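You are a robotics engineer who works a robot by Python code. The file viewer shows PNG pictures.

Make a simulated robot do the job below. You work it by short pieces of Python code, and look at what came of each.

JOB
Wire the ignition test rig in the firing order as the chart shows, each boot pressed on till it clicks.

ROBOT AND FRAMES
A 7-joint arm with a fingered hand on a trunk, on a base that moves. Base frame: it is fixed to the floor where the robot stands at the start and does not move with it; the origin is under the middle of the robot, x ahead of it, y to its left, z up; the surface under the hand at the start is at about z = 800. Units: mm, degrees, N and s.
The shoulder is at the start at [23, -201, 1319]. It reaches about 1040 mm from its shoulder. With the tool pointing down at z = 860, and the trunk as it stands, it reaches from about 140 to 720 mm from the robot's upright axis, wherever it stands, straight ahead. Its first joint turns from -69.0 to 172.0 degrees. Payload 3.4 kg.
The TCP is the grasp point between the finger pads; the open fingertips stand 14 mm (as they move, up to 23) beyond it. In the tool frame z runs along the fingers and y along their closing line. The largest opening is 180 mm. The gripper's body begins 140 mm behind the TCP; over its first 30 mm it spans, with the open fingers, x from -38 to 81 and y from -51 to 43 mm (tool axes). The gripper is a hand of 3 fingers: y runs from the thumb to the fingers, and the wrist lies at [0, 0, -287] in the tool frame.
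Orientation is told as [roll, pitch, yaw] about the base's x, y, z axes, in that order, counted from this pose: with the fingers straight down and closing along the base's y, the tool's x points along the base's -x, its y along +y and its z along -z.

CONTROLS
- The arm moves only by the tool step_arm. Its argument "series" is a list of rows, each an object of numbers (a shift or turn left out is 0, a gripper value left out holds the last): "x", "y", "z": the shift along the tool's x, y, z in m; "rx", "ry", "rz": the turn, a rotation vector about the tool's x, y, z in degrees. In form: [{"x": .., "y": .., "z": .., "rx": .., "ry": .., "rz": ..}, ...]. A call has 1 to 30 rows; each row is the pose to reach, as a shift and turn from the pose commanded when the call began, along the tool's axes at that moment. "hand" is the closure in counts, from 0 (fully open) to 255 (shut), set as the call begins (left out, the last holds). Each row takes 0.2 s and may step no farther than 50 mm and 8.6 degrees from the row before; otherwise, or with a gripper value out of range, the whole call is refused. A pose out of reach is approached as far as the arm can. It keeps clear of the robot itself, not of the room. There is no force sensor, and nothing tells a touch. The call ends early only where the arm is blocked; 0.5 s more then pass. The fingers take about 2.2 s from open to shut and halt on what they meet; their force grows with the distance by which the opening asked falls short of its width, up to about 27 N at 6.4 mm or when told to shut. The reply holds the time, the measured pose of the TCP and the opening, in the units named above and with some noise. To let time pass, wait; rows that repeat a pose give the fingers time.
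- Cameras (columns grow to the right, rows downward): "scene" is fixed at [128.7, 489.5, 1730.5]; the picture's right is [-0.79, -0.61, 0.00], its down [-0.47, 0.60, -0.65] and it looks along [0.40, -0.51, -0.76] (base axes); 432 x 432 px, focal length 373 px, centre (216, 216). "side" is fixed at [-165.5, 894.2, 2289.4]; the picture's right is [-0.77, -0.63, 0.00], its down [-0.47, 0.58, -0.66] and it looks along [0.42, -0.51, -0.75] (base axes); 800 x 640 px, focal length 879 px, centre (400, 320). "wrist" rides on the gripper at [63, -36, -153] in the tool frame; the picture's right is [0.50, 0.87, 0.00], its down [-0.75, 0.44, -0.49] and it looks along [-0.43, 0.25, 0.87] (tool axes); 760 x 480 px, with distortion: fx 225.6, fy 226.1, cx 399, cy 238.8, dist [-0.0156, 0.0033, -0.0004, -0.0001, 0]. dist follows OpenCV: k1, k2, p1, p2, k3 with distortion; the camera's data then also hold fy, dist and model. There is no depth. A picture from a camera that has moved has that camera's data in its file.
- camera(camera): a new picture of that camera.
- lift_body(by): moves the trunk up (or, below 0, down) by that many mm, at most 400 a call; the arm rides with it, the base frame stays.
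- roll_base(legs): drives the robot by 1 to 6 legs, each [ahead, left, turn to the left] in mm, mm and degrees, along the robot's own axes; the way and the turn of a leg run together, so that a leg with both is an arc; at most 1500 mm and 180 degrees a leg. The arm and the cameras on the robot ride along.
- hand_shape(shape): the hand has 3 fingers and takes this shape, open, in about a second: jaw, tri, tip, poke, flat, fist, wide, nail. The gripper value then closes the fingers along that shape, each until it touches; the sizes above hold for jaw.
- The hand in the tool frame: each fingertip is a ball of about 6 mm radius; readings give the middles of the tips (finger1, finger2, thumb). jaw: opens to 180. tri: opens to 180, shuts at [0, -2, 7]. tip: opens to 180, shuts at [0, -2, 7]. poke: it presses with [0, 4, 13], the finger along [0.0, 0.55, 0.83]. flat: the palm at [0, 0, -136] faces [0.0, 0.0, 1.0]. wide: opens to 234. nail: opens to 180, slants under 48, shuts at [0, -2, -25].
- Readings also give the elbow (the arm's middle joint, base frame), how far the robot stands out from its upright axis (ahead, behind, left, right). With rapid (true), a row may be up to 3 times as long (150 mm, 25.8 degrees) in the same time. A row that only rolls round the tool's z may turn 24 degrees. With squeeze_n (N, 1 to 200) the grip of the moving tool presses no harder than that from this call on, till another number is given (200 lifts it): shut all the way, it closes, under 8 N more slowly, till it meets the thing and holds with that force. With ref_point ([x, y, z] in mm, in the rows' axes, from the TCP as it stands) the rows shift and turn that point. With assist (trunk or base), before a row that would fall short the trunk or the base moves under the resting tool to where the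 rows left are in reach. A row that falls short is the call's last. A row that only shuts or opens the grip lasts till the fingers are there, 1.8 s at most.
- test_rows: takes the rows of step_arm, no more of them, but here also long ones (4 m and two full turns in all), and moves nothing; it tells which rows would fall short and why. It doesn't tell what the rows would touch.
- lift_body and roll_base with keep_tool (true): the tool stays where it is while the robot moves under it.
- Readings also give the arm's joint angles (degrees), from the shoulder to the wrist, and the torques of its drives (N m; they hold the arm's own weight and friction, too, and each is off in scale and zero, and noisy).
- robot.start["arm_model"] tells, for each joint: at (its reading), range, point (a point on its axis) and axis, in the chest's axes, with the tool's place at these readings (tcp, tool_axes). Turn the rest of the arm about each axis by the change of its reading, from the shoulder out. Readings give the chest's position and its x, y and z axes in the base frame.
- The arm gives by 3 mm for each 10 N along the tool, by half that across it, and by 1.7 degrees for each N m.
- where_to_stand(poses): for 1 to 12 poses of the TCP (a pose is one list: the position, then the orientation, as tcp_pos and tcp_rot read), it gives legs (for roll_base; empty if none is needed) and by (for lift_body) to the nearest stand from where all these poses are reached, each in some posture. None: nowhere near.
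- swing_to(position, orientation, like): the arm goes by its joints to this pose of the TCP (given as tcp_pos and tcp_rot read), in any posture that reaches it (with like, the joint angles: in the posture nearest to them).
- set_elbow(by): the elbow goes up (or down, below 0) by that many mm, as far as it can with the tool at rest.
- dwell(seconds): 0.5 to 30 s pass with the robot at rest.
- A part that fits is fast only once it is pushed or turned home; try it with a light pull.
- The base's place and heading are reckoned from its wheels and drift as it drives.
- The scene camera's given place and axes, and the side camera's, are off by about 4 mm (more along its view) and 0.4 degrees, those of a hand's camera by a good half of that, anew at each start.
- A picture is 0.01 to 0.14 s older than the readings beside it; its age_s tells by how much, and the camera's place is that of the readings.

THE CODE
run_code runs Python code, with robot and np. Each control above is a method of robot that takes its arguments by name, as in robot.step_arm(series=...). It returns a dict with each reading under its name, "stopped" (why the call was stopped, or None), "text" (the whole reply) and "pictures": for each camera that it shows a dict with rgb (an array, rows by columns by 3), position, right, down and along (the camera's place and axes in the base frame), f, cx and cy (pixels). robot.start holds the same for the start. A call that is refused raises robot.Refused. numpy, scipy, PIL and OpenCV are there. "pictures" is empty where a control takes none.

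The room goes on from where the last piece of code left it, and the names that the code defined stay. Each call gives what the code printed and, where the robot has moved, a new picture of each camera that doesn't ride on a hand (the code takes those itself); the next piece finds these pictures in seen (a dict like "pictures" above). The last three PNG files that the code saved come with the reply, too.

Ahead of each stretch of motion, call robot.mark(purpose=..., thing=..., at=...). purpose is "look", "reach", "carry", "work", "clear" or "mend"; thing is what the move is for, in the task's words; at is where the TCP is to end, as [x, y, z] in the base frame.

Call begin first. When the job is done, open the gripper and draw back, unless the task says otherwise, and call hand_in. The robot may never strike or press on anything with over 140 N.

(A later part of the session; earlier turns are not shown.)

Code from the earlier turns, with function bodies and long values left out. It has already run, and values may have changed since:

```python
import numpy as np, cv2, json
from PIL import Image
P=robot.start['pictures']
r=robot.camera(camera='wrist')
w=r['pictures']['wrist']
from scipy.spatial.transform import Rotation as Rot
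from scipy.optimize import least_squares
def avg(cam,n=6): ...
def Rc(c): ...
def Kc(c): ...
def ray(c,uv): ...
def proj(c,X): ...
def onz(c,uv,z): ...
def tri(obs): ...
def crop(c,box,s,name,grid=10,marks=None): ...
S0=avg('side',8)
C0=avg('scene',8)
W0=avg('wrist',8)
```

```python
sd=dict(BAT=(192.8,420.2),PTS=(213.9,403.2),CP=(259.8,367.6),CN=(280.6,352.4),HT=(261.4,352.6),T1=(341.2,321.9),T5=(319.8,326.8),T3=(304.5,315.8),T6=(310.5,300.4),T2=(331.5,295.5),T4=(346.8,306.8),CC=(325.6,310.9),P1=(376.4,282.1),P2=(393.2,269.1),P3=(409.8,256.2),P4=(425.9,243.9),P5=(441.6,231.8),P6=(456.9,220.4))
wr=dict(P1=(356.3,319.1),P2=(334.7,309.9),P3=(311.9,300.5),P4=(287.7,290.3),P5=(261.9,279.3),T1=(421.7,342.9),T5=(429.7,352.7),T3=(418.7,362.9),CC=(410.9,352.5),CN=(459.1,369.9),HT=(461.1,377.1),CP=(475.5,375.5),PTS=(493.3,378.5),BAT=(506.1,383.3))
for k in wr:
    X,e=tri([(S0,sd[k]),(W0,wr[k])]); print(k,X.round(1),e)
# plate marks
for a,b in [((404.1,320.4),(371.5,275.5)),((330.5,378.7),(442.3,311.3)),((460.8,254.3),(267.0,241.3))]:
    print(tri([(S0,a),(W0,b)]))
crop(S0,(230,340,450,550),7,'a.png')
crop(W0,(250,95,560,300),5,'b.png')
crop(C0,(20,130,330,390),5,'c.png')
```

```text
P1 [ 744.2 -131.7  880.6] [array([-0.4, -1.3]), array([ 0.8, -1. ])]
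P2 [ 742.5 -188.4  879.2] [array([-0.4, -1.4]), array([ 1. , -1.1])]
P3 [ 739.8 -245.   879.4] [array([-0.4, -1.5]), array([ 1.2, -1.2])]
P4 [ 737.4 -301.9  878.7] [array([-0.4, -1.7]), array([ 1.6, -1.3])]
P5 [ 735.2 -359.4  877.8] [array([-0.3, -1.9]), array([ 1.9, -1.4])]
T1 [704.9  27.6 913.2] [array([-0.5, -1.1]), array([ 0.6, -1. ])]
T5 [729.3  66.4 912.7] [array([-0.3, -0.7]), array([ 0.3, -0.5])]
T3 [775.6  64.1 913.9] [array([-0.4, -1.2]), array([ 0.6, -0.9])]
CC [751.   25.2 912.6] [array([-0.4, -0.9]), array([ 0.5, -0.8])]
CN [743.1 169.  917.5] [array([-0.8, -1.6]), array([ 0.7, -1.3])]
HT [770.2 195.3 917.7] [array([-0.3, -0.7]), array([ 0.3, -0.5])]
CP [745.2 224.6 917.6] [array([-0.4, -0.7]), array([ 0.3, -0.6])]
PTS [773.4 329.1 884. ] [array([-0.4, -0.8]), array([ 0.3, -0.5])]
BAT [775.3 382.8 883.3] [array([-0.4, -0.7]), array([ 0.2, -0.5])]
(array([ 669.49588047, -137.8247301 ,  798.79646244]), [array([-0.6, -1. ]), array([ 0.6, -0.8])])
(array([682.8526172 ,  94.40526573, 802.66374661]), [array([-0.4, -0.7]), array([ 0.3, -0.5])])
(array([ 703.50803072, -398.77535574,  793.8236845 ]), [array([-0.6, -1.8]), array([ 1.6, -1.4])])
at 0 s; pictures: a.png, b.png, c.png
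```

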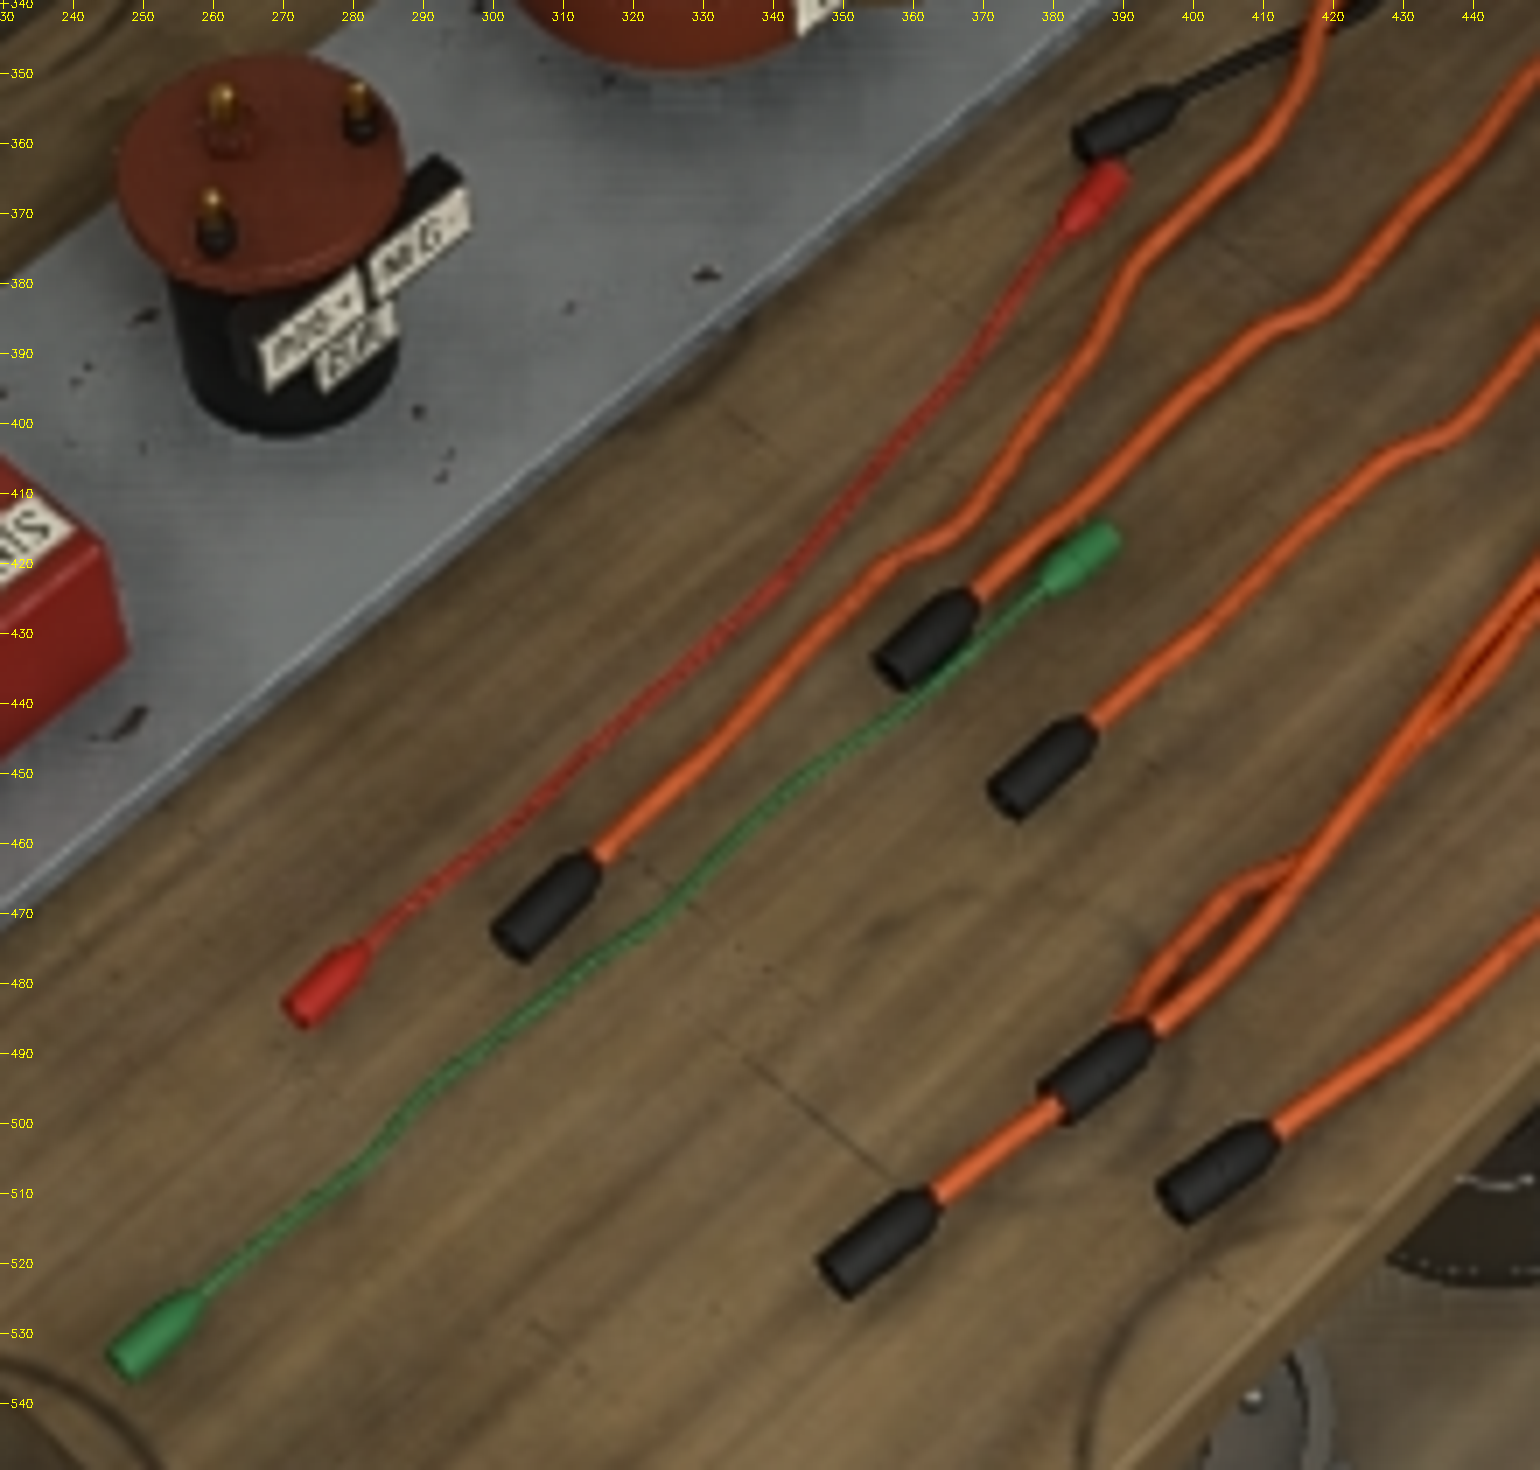

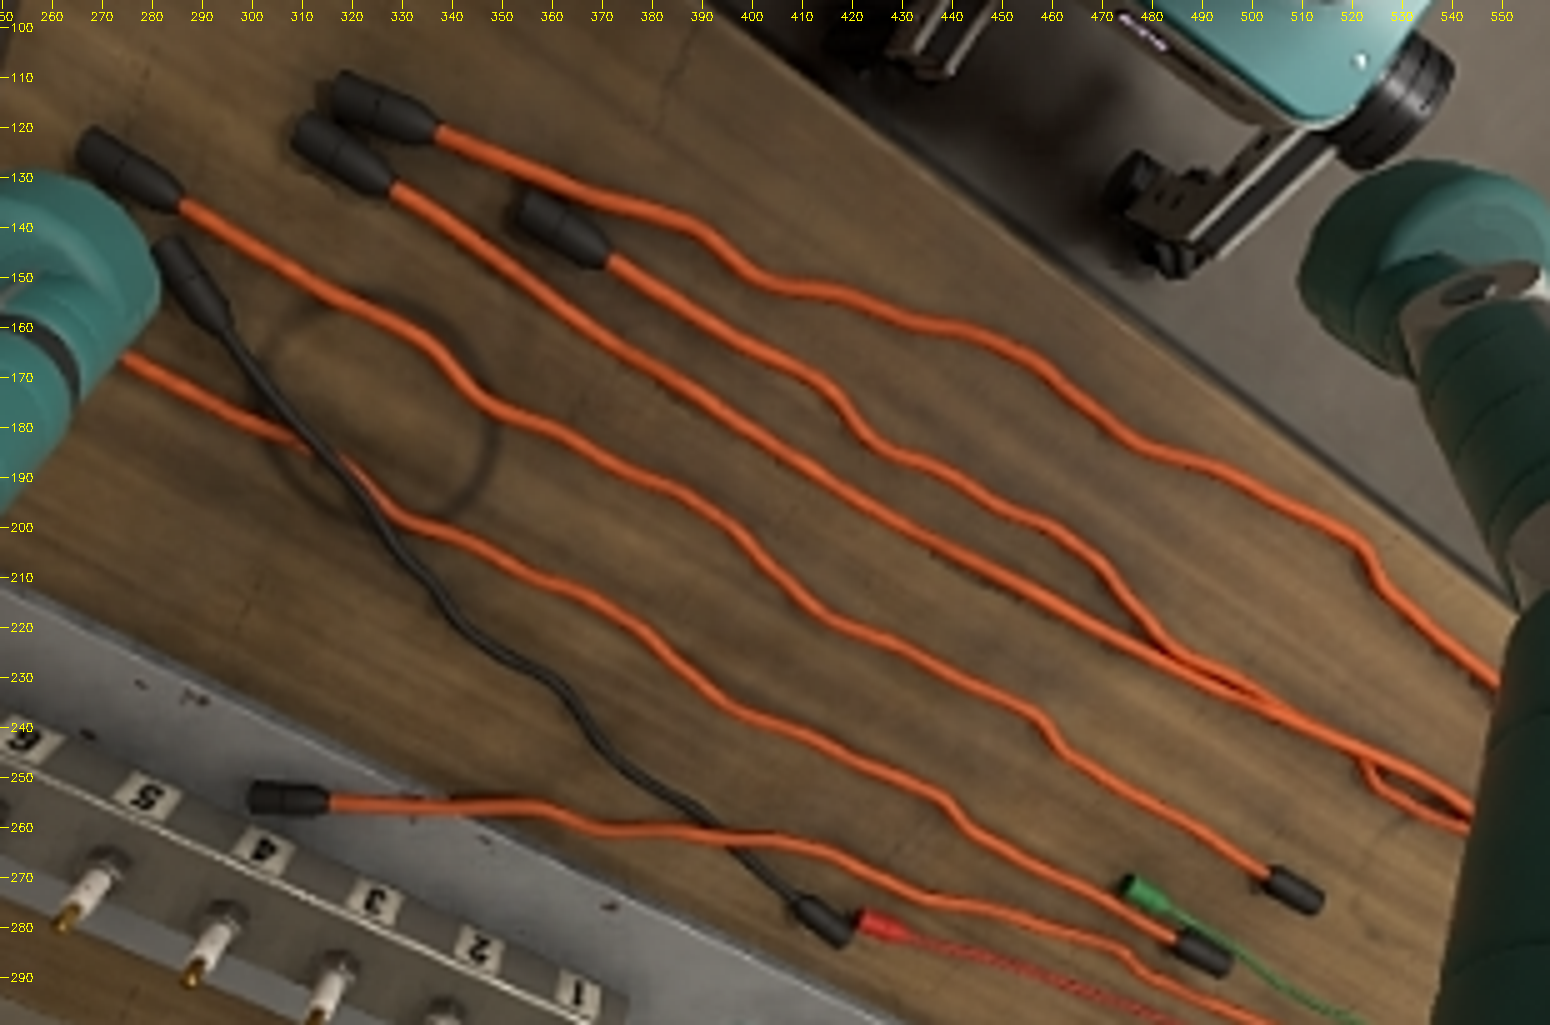

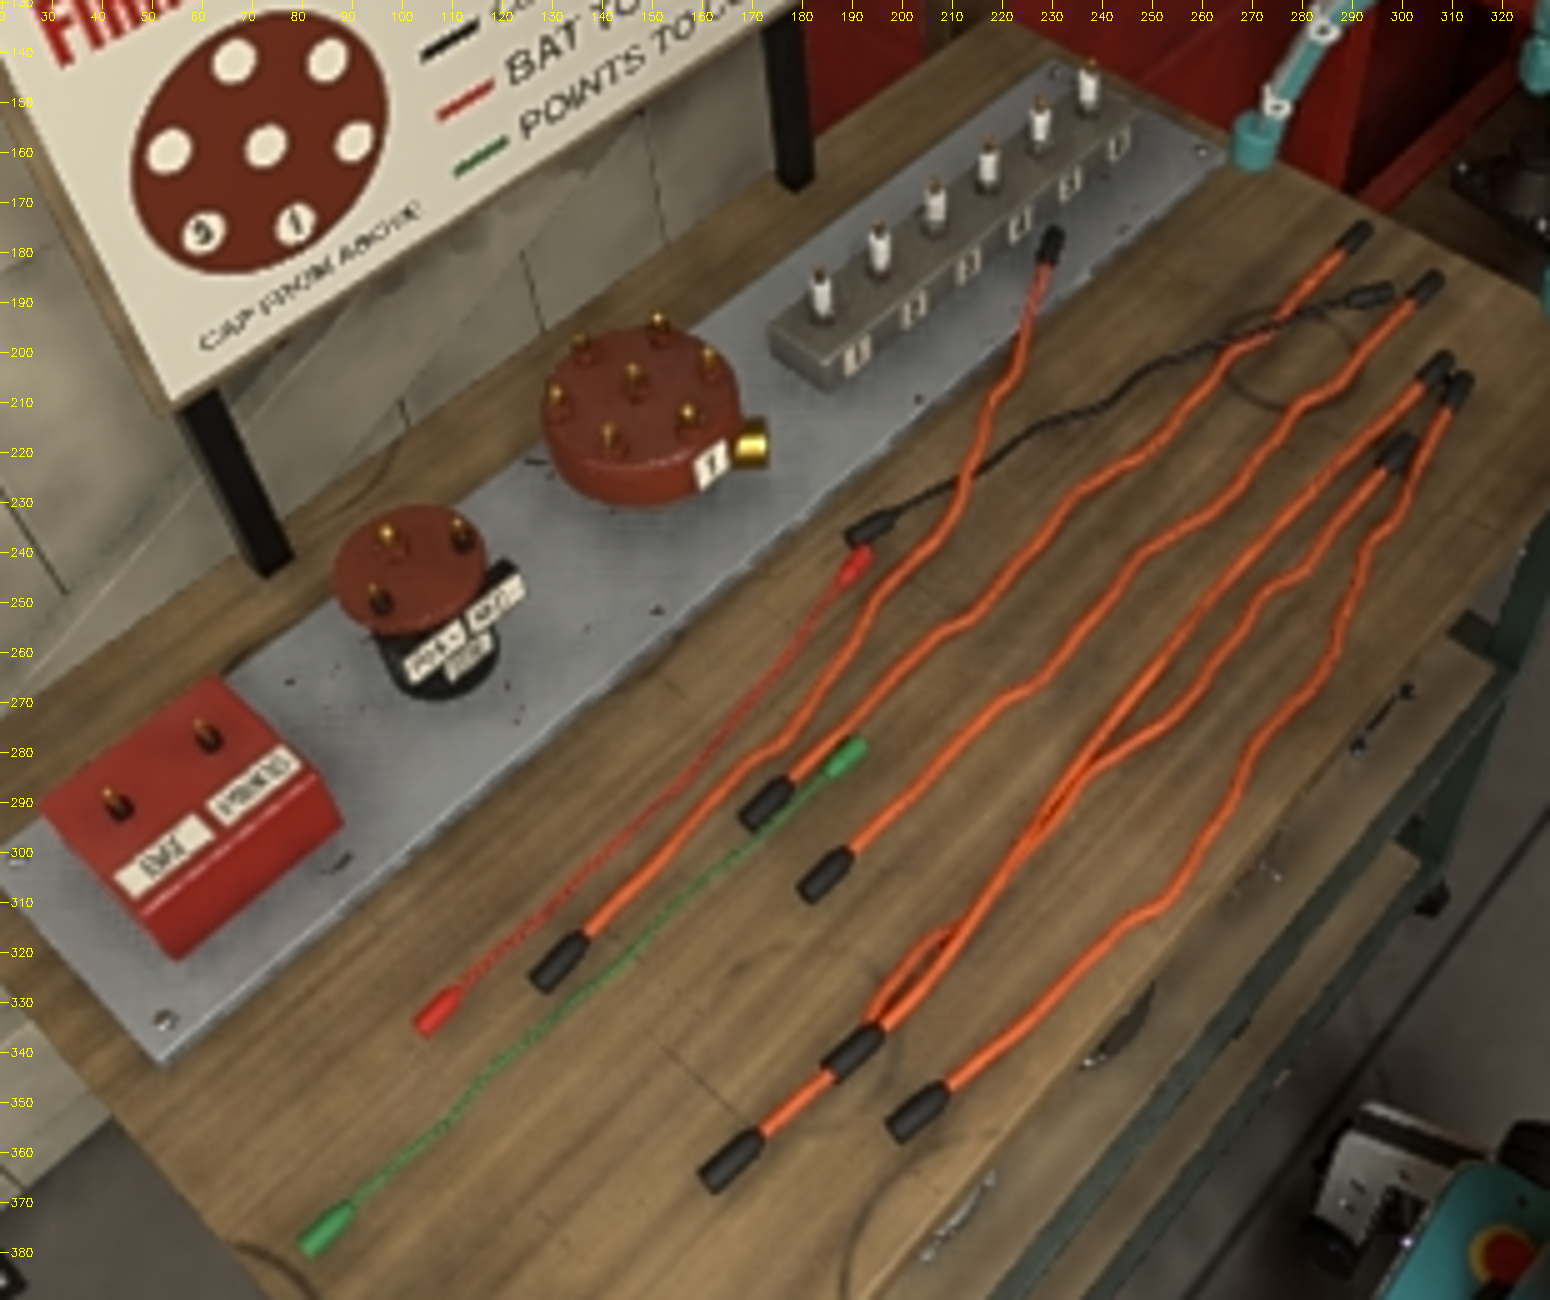

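```python
def topdown(c,z,xr=(300,950),yr=(-560,560),s=1.4,name=None,grid=50):
    xs=np.arange(xr[1],xr[0],-1/s); ys=np.arange(yr[1],yr[0],-1/s)
    X,Y=np.meshgrid(xs,ys,indexing='ij'); Pn=np.stack([X,Y,np.full_like(X,z)],-1).reshape(-1,3)
    Q=(Pn-np.array(c['position']))@Rc(c); x=Q[:,0]/Q[:,2]; y=Q[:,1]/Q[:,2]
    d=np.array(c.get('dist',np.zeros(5))); r2=x*x+y*y; f=1+d[0]*r2+d[1]*r2*r2
    xd=x*f+2*d[2]*x*y+d[3]*(r2+2*x*x); yd=y*f+d[2]*(r2+2*y*y)+2*d[3]*x*y
    u=(xd*c['f']+c['cx']); v=(yd*c.get('fy',c['f'])+c['cy']); u[Q[:,2]<=0]=-5
    im=cv2.remap(c['rgb'],u.reshape(X.shape).astype(np.float32),v.reshape(X.shape).astype(np.float32),cv2.INTER_CUBIC)
    for gx in range(int(-(-xr[0]//grid)*grid),int(xr[1]),grid):
        r=int((xr[1]-gx)*s); cv2.line(im,(0,r),(10,r),(255,255,0),1); cv2.putText(im,str(gx),(12,r+4),0,0.4,(255,255,0),1)
        for gy in range(int(-(-yr[0]//grid)*grid),int(yr[1]),grid): cv2.circle(im,(int((yr[1]-gy)*s),r),1,(255,255,0),-1)
    for gy in range(int(-(-yr[0]//grid)*grid),int(yr[1]),grid):
        q=int((yr[1]-gy)*s); cv2.line(im,(q,0),(q,10),(255,255,0),1); cv2.putText(im,str(gy),(q-14,22),0,0.4,(255,255,0),1)
    if name: Image.fromarray(im).save(name)
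    return im
topdown(S0,805,name='a.png')
topdown(W0,805,name='b.png')
a=crop(S0,(480,160,630,320),6,None); b=crop(W0,(350,280,450,440),6,None)
Image.fromarray(np.hstack([a,b])).save('c.png')
```

```text
at 0 s; pictures: a.png, b.png, c.png
```

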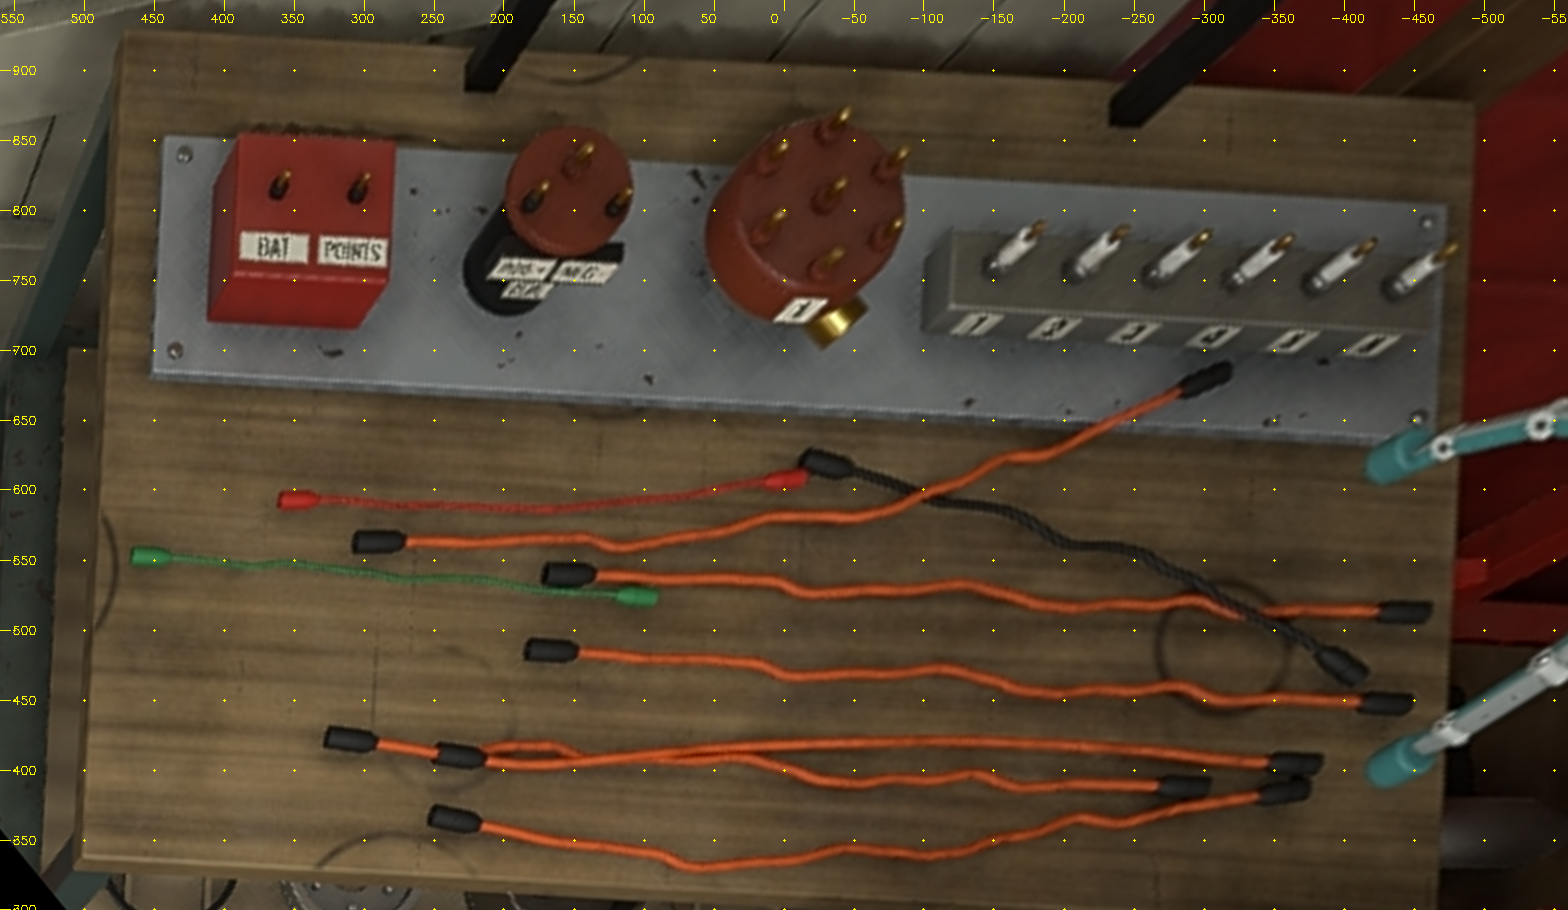

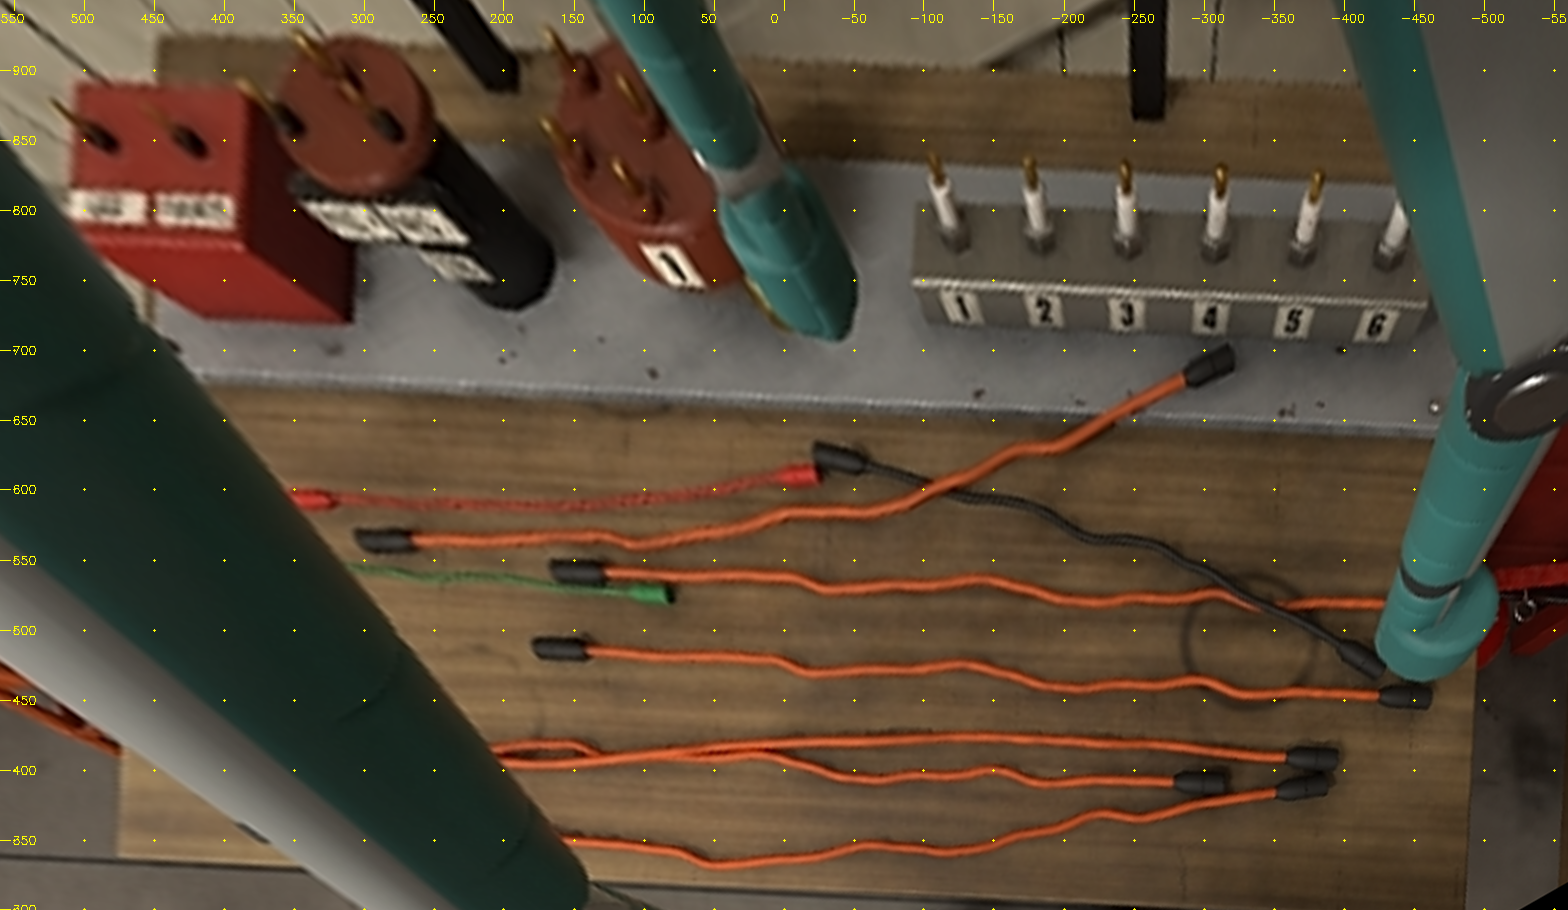

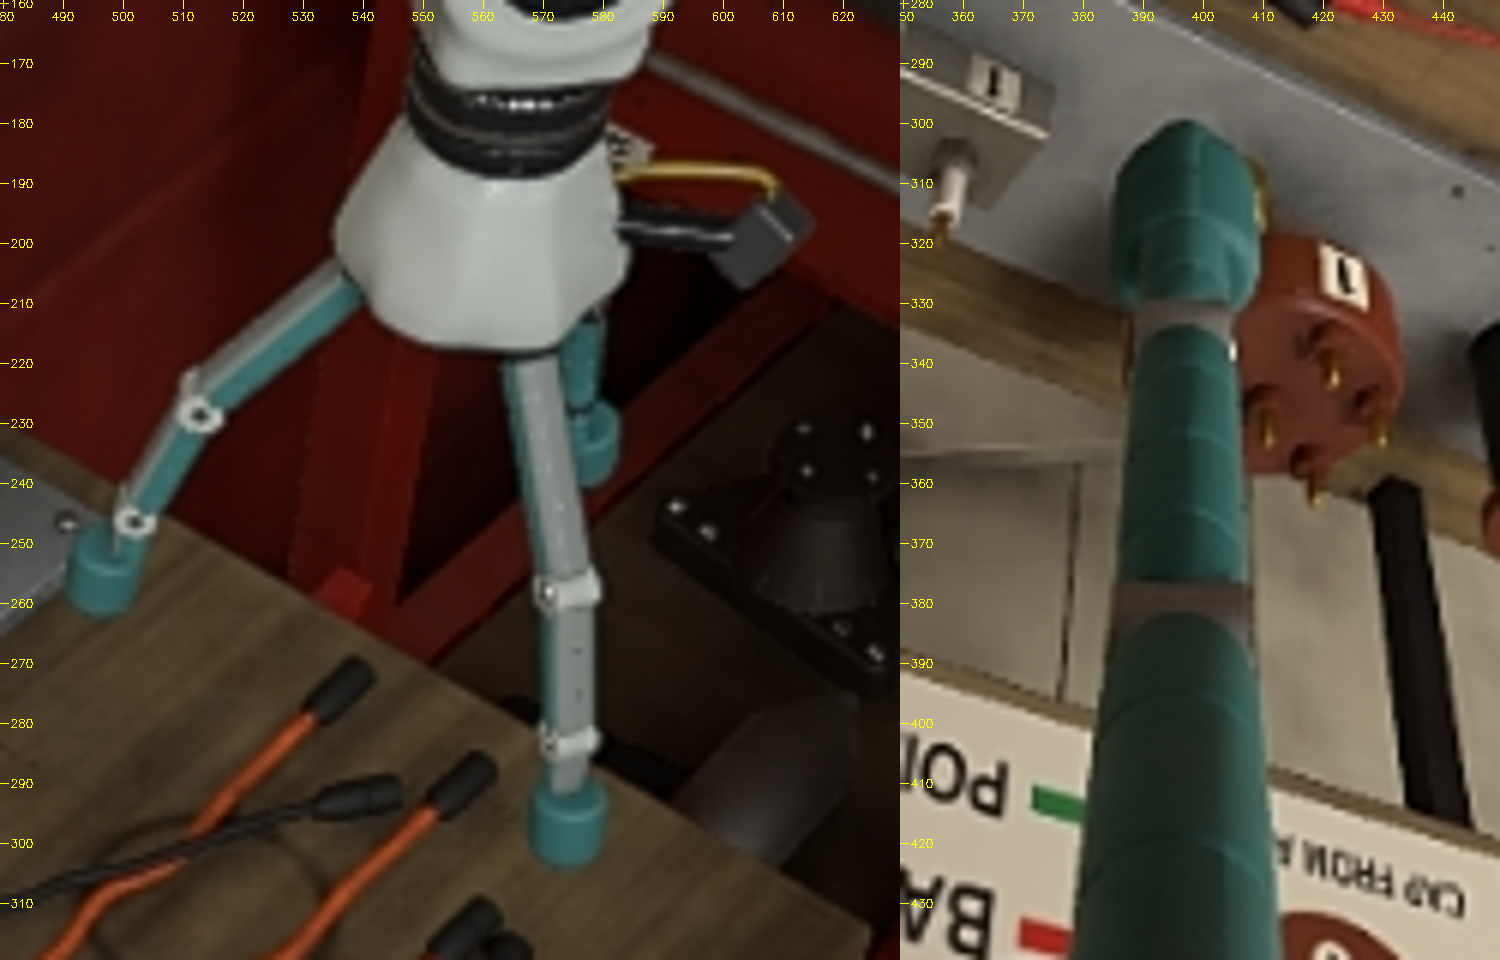

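```python
R0=np.diag([-1.,1,-1])
def Rtool(rpy): return Rot.from_euler('xyz',rpy,degrees=True).as_matrix()@R0
def rpy_of(R): return Rot.from_matrix(R@R0.T).as_euler('xyz',degrees=True)
st=robot.start
Rt=Rtool(st['tcp_rot']); pt=np.array(st['tcp_pos'])
tips=np.array(st['fingertips'])@Rt.T+pt
for uv in [(496.3,255.5),(573.8,297.3),(576.5,233.5)]:
    print((onz(S0,uv,1108.7-3)-pt)@Rt)
a=crop(W0,(200,110,320,230),7,None,marks=proj(W0,tips)); b=crop(W0,(490,110,610,230),7,None,marks=proj(W0,tips))
Image.fromarray(np.hstack([a,b])).save('a.png')
a=crop(W0,(370,290,430,350),12,None,marks=proj(W0,tips)); b=crop(S0,(480,215,600,310),7,None,marks=proj(S0,tips))
b=np.pad(b,((0,a.shape[0]-b.shape[0]),(0,0),(0,0)))
Image.fromarray(np.hstack([a,b])).save('b.png')
print(proj(W0,tips),proj(S0,tips))
```

```text
[-85.19825709  59.9382965    2.95592192]
[89.08814573 60.14073441  3.26046317]
[  1.66197088 -91.25042872   2.84364763]
[[520.71358045 152.18954723]
 [398.44815478 306.87313402]
 [275.52136796 151.77468949]] [[574.09697247 293.2845335 ]
 [500.58524289 254.16882172]
 [576.93277706 233.7242969 ]]
at 0 s; pictures: a.png, b.png
```

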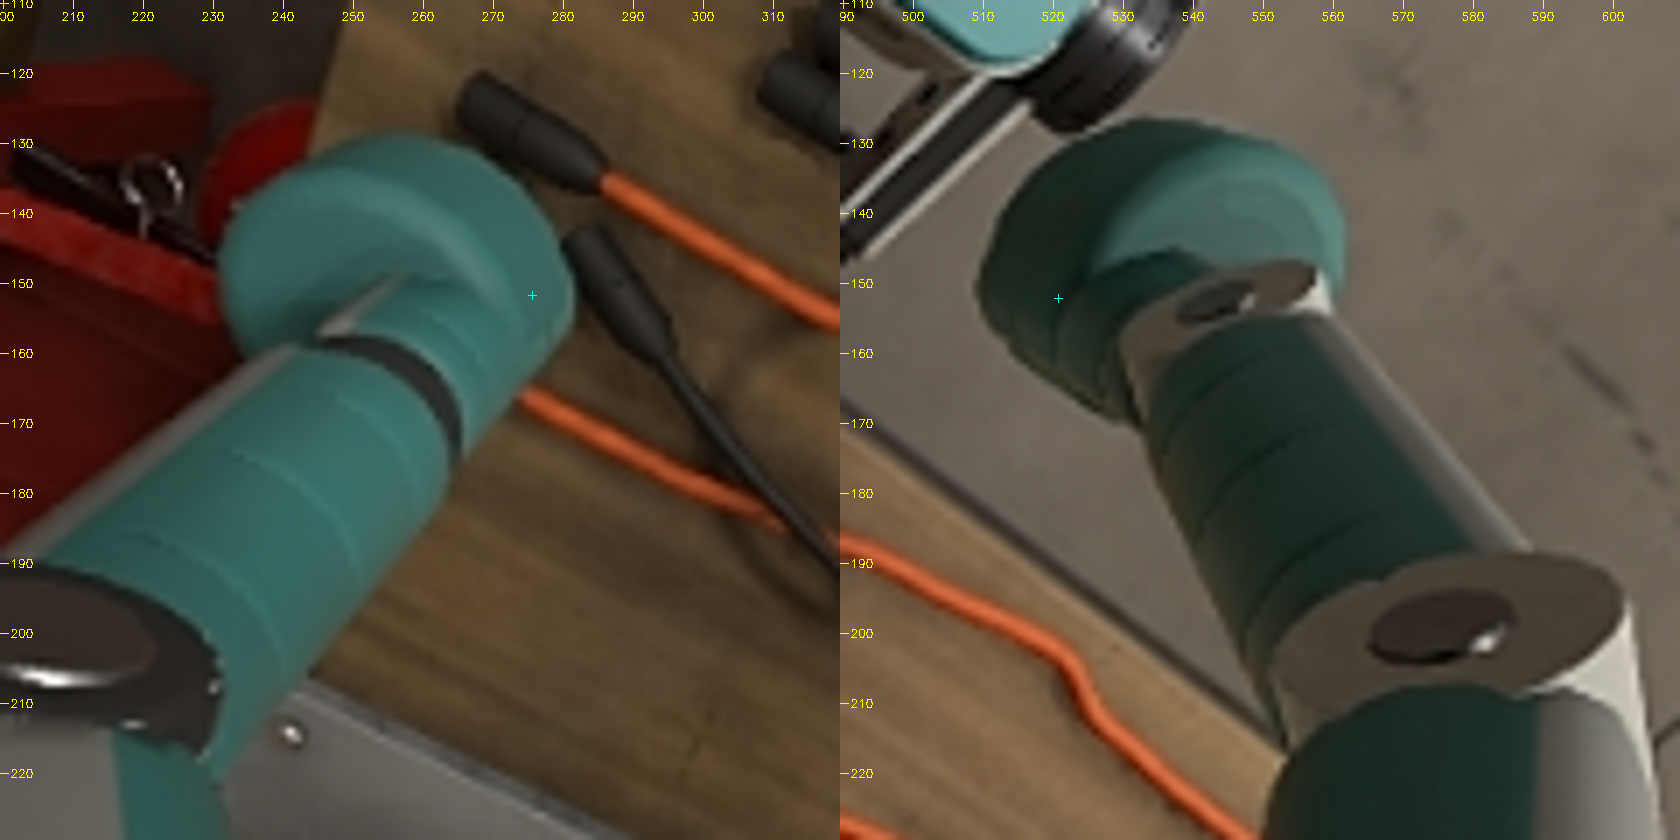

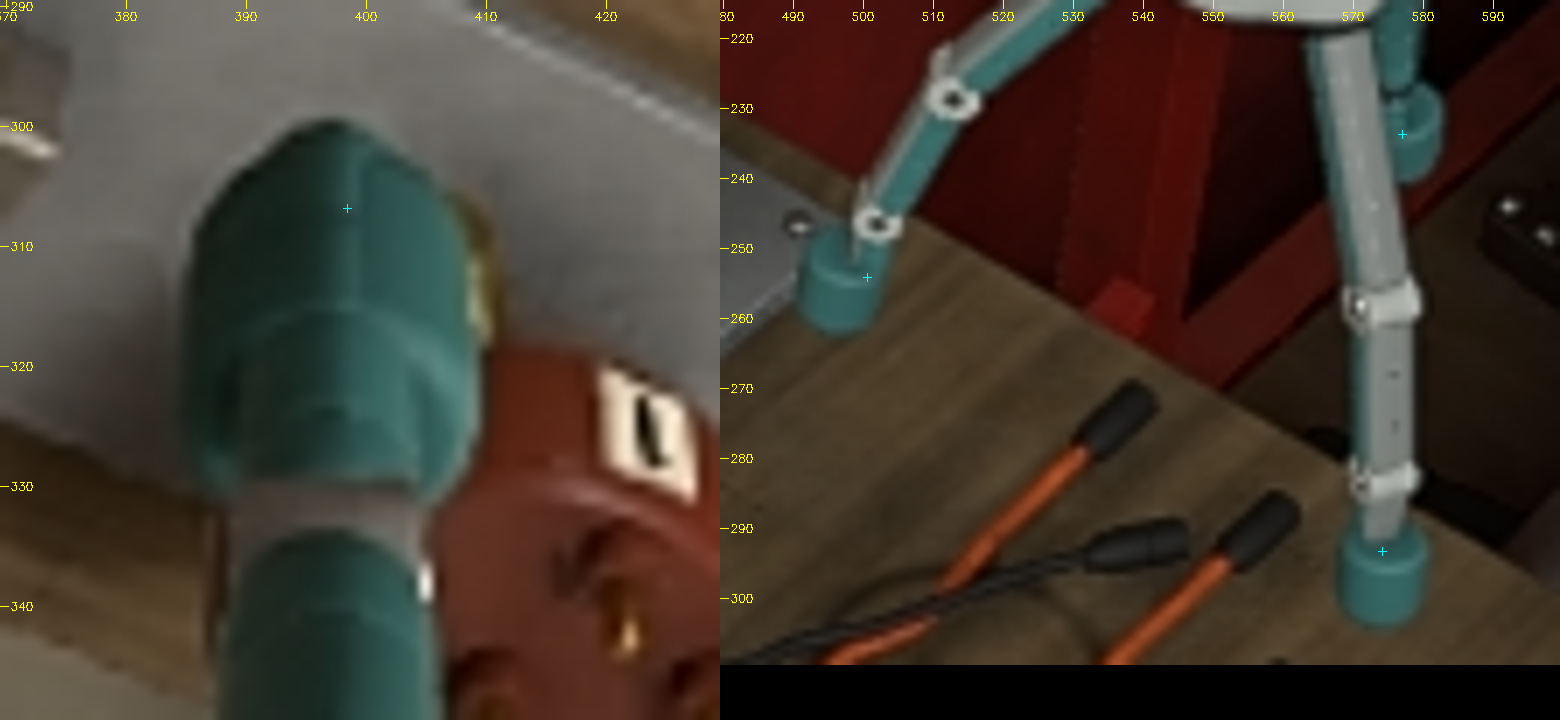

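```python
def padpts(r,ang,a=12,d=12,z0=-8,z1=13,wedge=True):
    t=np.radians(np.arange(0,360,10)); u=r+d+a*np.cos(t); v=a*np.sin(t)
    if wedge: u=np.maximum(u,r+np.abs(v)/np.tan(np.radians(60)))
    e=np.array([np.cos(np.radians(ang)),np.sin(np.radians(ang))]); n=np.array([-e[1],e[0]])
    xy=u[:,None]*e+v[:,None]*n
    return np.vstack([np.c_[xy,np.full(len(t),z0)],np.c_[xy,np.full(len(t),z1)]])
def overlay(c,box,s,pts_list,col=(255,255,0),hull=False,base=None):
    im=crop(c,box,s,None) if base is None else base
    for pts in pts_list:
        q=(np.atleast_2d(proj(c,pts))-np.array([int(box[0]),int(box[1])])+.5)*s
        if hull: cv2.polylines(im,[cv2.convexHull(q.astype(np.int32))],True,col,1)
        else:
            for p in q: cv2.circle(im,(int(p[0]),int(p[1])),1,col,-1)
    return im
L=[padpts(90,a,a_,d_,-10,13)@Rt.T+pt for a in(30,150,270) for a_,d_ in[(12,10)]]
a=overlay(W0,(220,115,295,190),8,L); b=overlay(W0,(500,115,575,190),8,L); c=overlay(W0,(375,280,425,355),8,L)
Image.fromarray(np.hstack([a,c,b])).save('a.png')
```

```text
at 0 s; pictures: a.png
```

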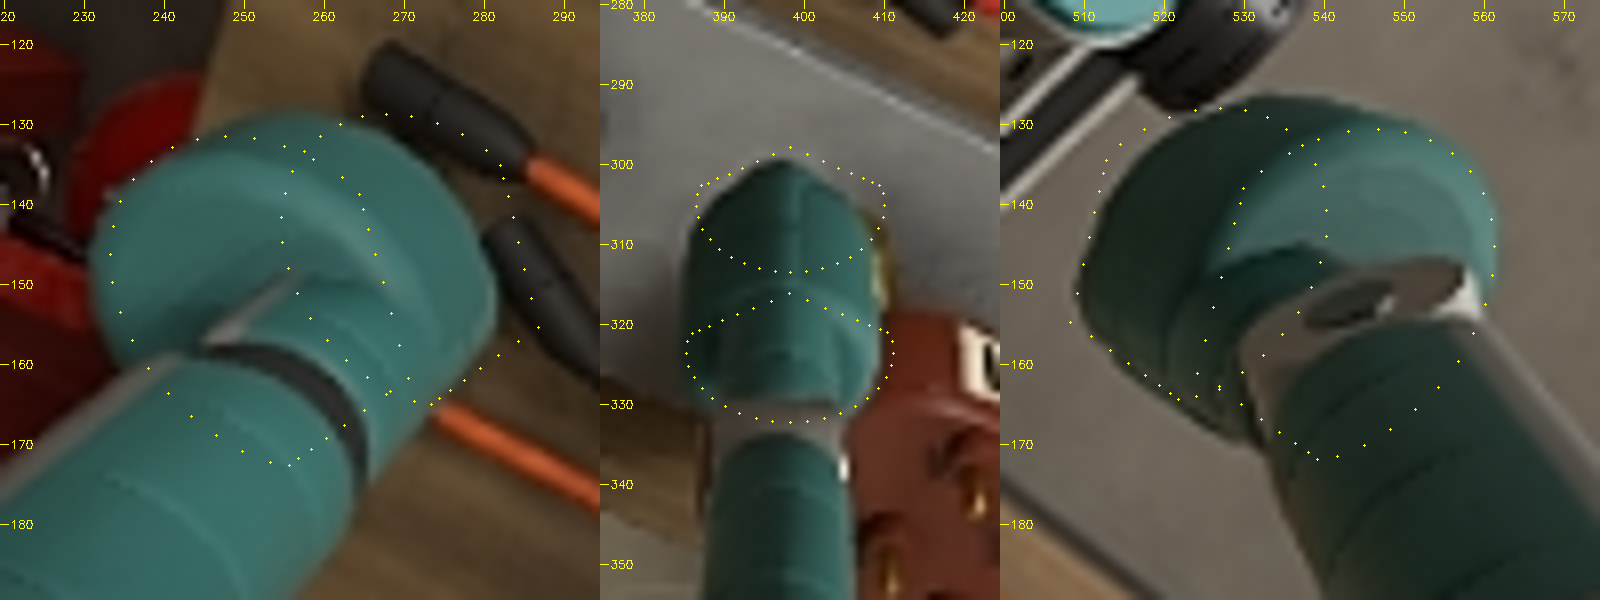

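```python
AM=robot.start['arm_model']
q0=np.array(AM['at']); rng=np.array(AM['range']); JP=np.array(AM['point']); JA=np.array(AM['axis']); JA=JA/np.linalg.norm(JA,axis=1)[:,None]
print('upper',np.linalg.norm(JP[3]-JP[1]),'fore',np.linalg.norm(JP[5]-JP[3]))
def ortho(M):
    U,_,V=np.linalg.svd(np.array(M,float)); return U@V
def chest(s): return np.array(s['chest position'],float),ortho(np.array(s['chest axes']).T)
def fk(q,ch,full=False):
    R=np.eye(3);t=np.zeros(3);pts=[];axs=[]
    for i in range(7):
        pts.append(R@JP[i]+t);axs.append(R@JA[i])
        Ri=Rot.from_rotvec(JA[i]*np.radians(q[i]-q0[i])).as_matrix()
        t=t+R@(JP[i]-Ri@JP[i]); R=R@Ri
    p=ch[1]@(R@np.array(AM['tcp'])+t)+ch[0]; Rr=ch[1]@R@ortho(np.array(AM['tool_axes']).T)
    if full: return p,Rr,np.array(pts)@ch[1].T+ch[0],np.array(axs)@ch[1].T
    return p,Rr
def ik(p,R,ch,qs,w=0.02):
    def f(q):
        a,b=fk(q,ch); return np.r_[a-p,Rot.from_matrix(b@R.T).as_rotvec()*300,(q-qs)*w]
    r=least_squares(f,np.clip(qs,rng[:,0]+3,rng[:,1]-3),bounds=(rng[:,0]+2,rng[:,1]-2))
    return r.x,np.linalg.norm(r.fun[:6])
def Rgrasp(az,phi,top=0):
    # mouth azimuth az, tool elevation phi, thumb on top (top=0), finger1 on top (top=1)
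    m=np.array([np.cos(np.radians(az)),np.sin(np.radians(az)),0]);u=np.array([0,0,1.]);c,s=np.cos(np.radians(phi)),np.sin(np.radians(phi))
    z=m*c-u*s; y=-(m*s+u*c); R=np.array([np.cross(y,z),y,z]).T
    return R@Rot.from_euler('z',-120*top,degrees=True).as_matrix()
ch=chest(robot.start)
for nm,p,az in [('Aleft',(563,290,815),90),('Bleft',(540,155,815),90),('Fleft',(366,235,815),78),('Bright',(514,-443,815),-92),('Fright',(385,-357,815),-80),('Gleft',(553,453,815),88)]:
  for top in(0,1):
    R=Rgrasp(az,35,top)
    best=[]
    for qs in [np.array([-10,90,0,90,0,60,0.]),q0,np.array([30,60,30,90,-30,30,-90.])]:
        q,e=ik(np.array(p,float),R,ch,qs); best.append((round(e,1),q.round().tolist(),fk(q,ch,True)[2][3].round().tolist()))
    print(nm,top,best[0],best[1])
print(robot.where_to_stand(poses=[[775,383,900,0,0,0]]))
print(robot.where_to_stand(poses=[[797,23,930,0,0,0]]))
print(robot.where_to_stand(poses=[[797,23,930,0,-30,0],[563,290,815]+list(rpy_of(Rgrasp(90,35)))]))
```

```text
upper 386.13739782621417 fore 357.51819534116026
Aleft 0 (np.float64(0.0), [46.0, 2.0, -66.0, 45.0, -78.0, 47.0, -82.0], [307.0, -182.0, 1057.0]) (np.float64(322.1), [-64.0, 145.0, 44.0, 118.0, -162.0, -4.0, 68.0], [329.0, -404.0, 1439.0])
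Aleft 1 (np.float64(0.0), [36.0, -3.0, -48.0, 68.0, 67.0, -58.0, 5.0], [265.0, -158.0, 1020.0]) (np.float64(313.4), [-64.0, 145.0, 39.0, 127.0, 99.0, 2.0, 44.0], [329.0, -405.0, 1436.0])
Bleft 0 (np.float64(0.0), [38.0, 19.0, -59.0, 64.0, -81.0, 52.0, -80.0], [265.0, -302.0, 1034.0]) (np.float64(227.2), [-64.0, 145.0, 38.0, 115.0, -162.0, -9.0, 65.0], [329.0, -406.0, 1436.0])
Bleft 1 (np.float64(0.0), [71.0, 23.0, -123.0, 75.0, -0.0, 23.0, 121.0], [361.0, -325.0, 1179.0]) (np.float64(218.7), [-64.0, 145.0, 32.0, 127.0, 99.0, 6.0, 40.0], [328.0, -408.0, 1433.0])
Fleft 0 (np.float64(0.0), [15.0, 19.0, -53.0, 98.0, -126.0, 44.0, -38.0], [138.0, -304.0, 964.0]) (np.float64(249.1), [-64.0, 145.0, 43.0, 133.0, -162.0, 7.0, 75.0], [329.0, -404.0, 1438.0])
Fleft 1 (np.float64(0.0), [10.0, 17.0, -61.0, 114.0, 31.0, -49.0, 43.0], [99.0, -287.0, 949.0]) (np.float64(255.4), [-64.0, 145.0, 27.0, 133.0, -28.0, -11.0, 170.0], [328.0, -410.0, 1432.0])
Bright 0 (np.float64(129.3), [-64.0, 145.0, 18.0, 98.0, -105.0, 63.0, 153.0], [326.0, -414.0, 1429.0]) (np.float64(129.3), [-64.0, 145.0, 18.0, 98.0, -105.0, 63.0, 153.0], [326.0, -414.0, 1429.0])
Bright 1 (np.float64(129.3), [-64.0, 145.0, 18.0, 98.0, -105.0, 63.0, 33.0], [326.0, -414.0, 1429.0]) (np.float64(129.3), [-64.0, 145.0, 18.0, 98.0, -105.0, 63.0, 33.0], [326.0, -414.0, 1429.0])
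Fright 0 (np.float64(122.0), [-64.0, 145.0, 9.0, 138.0, 51.0, -73.0, 7.0], [324.0, -418.0, 1426.0]) (np.float64(129.2), [-64.0, 145.0, 21.0, 120.0, -116.0, 70.0, 167.0], [327.0, -413.0, 1430.0])
Fright 1 (np.float64(129.2), [-64.0, 145.0, 21.0, 120.0, -116.0, 70.0, 47.0], [327.0, -413.0, 1430.0]) (np.float64(129.2), [-64.0, 145.0, 21.0, 120.0, -116.0, 70.0, 47.0], [327.0, -413.0, 1430.0])
Gleft 0 (np.float64(9.5), [61.0, -21.0, -127.0, 26.0, 2.0, 28.0, -102.0], [320.0, -40.0, 1130.0]) (np.float64(440.3), [-64.0, 145.0, 51.0, 123.0, -162.0, 0.0, 73.0], [330.0, -402.0, 1442.0])
Gleft 1 (np.float64(2.8), [56.0, -21.0, -82.0, 37.0, 98.0, -33.0, 4.0], [313.0, -34.0, 1126.0]) (np.float64(433.1), [-64.0, 145.0, 45.0, 129.0, 91.0, 0.0, 57.0], [329.0, -403.0, 1439.0])
{'stopped': None, 'text': 'legs: [[75.0, 525.0, 0.0]]\nby: -400.0', 'legs': [[75.0, 525.0, 0.0]], 'by': -400.0, 'pictures': {}}
{'stopped': None, 'text': 'legs: [[0.0, 0.0, 60.0]]\nby: -200.0', 'legs': [[0.0, 0.0, 60.0]], 'by': -200.0, 'pictures': {}}
{'stopped': None, 'text': 'legs: [[0.0, 0.0, 15.0]]\nby: -100.0', 'legs': [[0.0, 0.0, 15.0]], 'by': -100.0, 'pictures': {}}
at 0 s; pictures: scene, side
```

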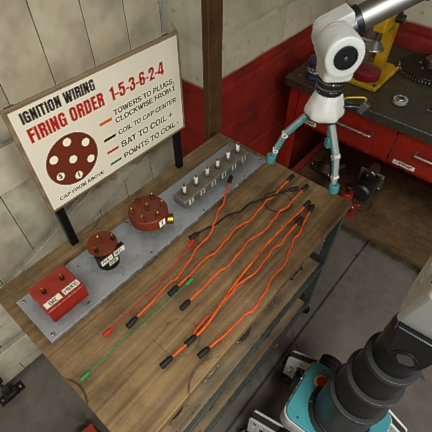

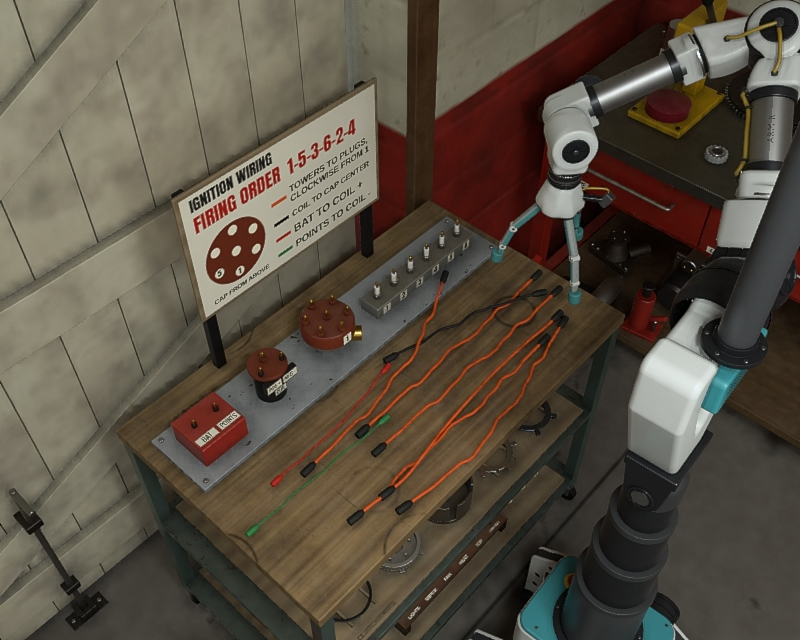

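```python
print(onz(W0,(478,140),40),onz(W0,(425,100),40))
def Rplace(haz,phi,top=0):
    # boot mouth down; tool leans by phi, pointing toward azimuth haz
    R=Rgrasp(haz+180,phi,top); m=np.array([np.cos(np.radians(haz+180)),np.sin(np.radians(haz+180)),0])
    ax=np.cross(m,[0,0,-1.]); return Rot.from_rotvec(ax*np.pi/2).as_matrix()@R
def best_ik(p,R,ch,seeds):
    out=[]
    for qs in seeds:
        q,e=ik(np.array(p,float),R,ch,np.array(qs,float)); out.append((round(float(e),0),q))
    out.sort(key=lambda a:a[0]); return out[0]
for dy,dz in[(0,-300),(200,-300),(200,-400)]:
  c2=(ch[0]+[0,dy,dz],ch[1]); print('---',dy,dz)
  for nm,p,R in [('Aleft',(563,290,815),Rgrasp(90,35)),('Bleft',(540,155,815),Rgrasp(90,35)),('Fleft',(366,235,815),Rgrasp(78,35)),('Bright',(514,-443,815),Rgrasp(-92,35)),('Fright',(385,-357,815),Rgrasp(-80,35)),
     ('T6 0',(797,23,930),Rplace(0,30)),('T6 -90',(797,23,930),Rplace(-90,30)),('T6 -45',(797,23,930),Rplace(-45,30)),('P6 0',(733,-416,900),Rplace(0,30)),('P1 45',(744,-131,900),Rplace(45,30)),('P6 45',(733,-416,900),Rplace(45,30))]:
    e,q=best_ik(p,R,c2,[[-27,120,24,110,-62,63,j] for j in(-120,0,120)])
    print(nm,e,q.round(),fk(q,c2,True)[2][3].round(),rpy_of(R).round())
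```

```text
[224.32924271 144.71688003  40.        ] [ 213.73583895 -179.00128413   40.        ]
--- 0 -300
Aleft 158.0 [ -64.  145.   58.  125.   85.   -6. -170.] [ 329. -400. 1145.] [-55.   0. 180.]
Bleft 49.0 [ -64.  145.   43.  112.   11.   17. -105.] [ 329. -404. 1138.] [-55.   0. 180.]
Fleft 72.0 [-64. 145.  50. 140.  11. -15. -94.] [ 330. -402. 1141.] [-55.   0. 168.]
Bright 0.0 [ -55.  145.   36.   95. -100.   99.  138.] [ 306. -407. 1183.] [-55.   0.  -2.]
Fright 0.0 [-52. 145.  43. 127. -98. 106. 159.] [ 298. -404. 1198.] [-55.   0.  10.]
T6 0 133.0 [ -64.  145.   73.   83.  -90.   55. -132.] [ 328. -397. 1153.] [ 30.   0. -90.]
T6 -90 267.0 [-64. 145.  77. 103.  88. -81. 151.] [ 327. -396. 1155.] [ 30.   0. 180.]
T6 -45 196.0 [-64. 145.  74. 106.  75. -71. 113.] [ 328. -397. 1153.] [  30.    0. -135.]
P6 0 0.0 [-38. 144.   5.  73. -28.  39. 170.] [ 243. -424. 1245.] [ 30.   0. -90.]
P1 45 0.0 [-62. 145.  56.  65. -49.  57. 153.] [ 326. -400. 1153.] [ 30.   0. -45.]
P6 45 0.0 [-53. 138.  16.  49. -10.  65. 109.] [ 276. -452. 1167.] [ 30.   0. -45.]
--- 200 -300
Aleft 17.0 [ -64.  145.   40.  103.   10.   28. -105.] [ 329. -205. 1137.] [-55.   0. 180.]
Bleft 0.0 [ -64.  130.   39.  100.   -6.   42. -101.] [ 270. -285. 1108.] [-55.   0. 180.]
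Fleft 0.0 [-53. 125.  29. 139. -27.   2. -74.] [ 227. -308. 1133.] [-55.   0. 168.]
Bright 0.0 [ -44.  137.   13.   86. -104.   79.  122.] [ 246. -260. 1199.] [-55.   0.  -2.]
Fright 0.0 [ -29.  108.   23.  126. -127.  106.  123.] [ 115. -363. 1118.] [-55.   0.  10.]
T6 0 28.0 [ -64.  145.   70.   66.  -84.   64. -149.] [ 328. -197. 1151.] [ 30.   0. -90.]
T6 -90 165.0 [-64. 145.  73.  91.  86. -91. 138.] [ 328. -197. 1153.] [ 30.   0. 180.]
T6 -45 87.0 [-64. 145.  71.  94.  78. -80. 101.] [ 328. -197. 1152.] [  30.    0. -135.]
P6 0 0.0 [-57. 129.  26.  37. -33.  60. 149.] [ 253. -290. 1132.] [ 30.   0. -90.]
P1 45 0.0 [-49. 144.  14.  60.  -7.  57. 115.] [ 284. -222. 1198.] [ 30.   0. -45.]
P6 45 43.0 [-64. 142. -34.  28.  49.  81.  83.] [ 299. -251. 1120.] [ 30.   0. -45.]
--- 200 -400
Aleft 0.0 [-61. 145.  50.  95.  -5.  39. -84.] [ 322. -205. 1055.] [-55.   0. 180.]
Bleft 0.0 [-53. 130.  40.  99.  -7.  49. -91.] [ 250. -284. 1053.] [-55.   0. 180.]
Fleft 0.0 [-33. 126.  27. 140. -20.  12. -65.] [ 178. -306. 1098.] [-55.   0. 168.]
Bright 0.0 [-32. 141.   7.  85. -97.  80. 113.] [ 213. -241. 1154.] [-55.   0.  -2.]
Fright 0.0 [  -8.  117.   13.  124. -115.  104.  116.] [  82. -341. 1092.] [-55.   0.  10.]
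T6 0 40.0 [ -64.  145.   84.   62.  -89.   76. -153.] [ 326. -196. 1059.] [ 30.   0. -90.]
T6 -90 177.0 [ -64.  145.   83.   88.   83. -100.  134.] [ 326. -196. 1058.] [ 30.   0. 180.]
T6 -45 98.0 [-64. 145.  82.  90.  77. -89.  95.] [ 326. -196. 1058.] [  30.    0. -135.]
P6 0 0.0 [-58. 136.  27.  18. -29.  75. 145.] [ 284. -257. 1045.] [ 30.   0. -90.]
P1 45 0.0 [-48. 145.  22.  47. -14.  71. 121.] [ 284. -212. 1110.] [ 30.   0. -45.]
P6 45 55.0 [-64. 145. -62.  20.  76.  92.  87.] [ 300. -245. 1033.] [ 30.   0. -45.]
at 0 s; pictures: none, as the robot has not moved
```

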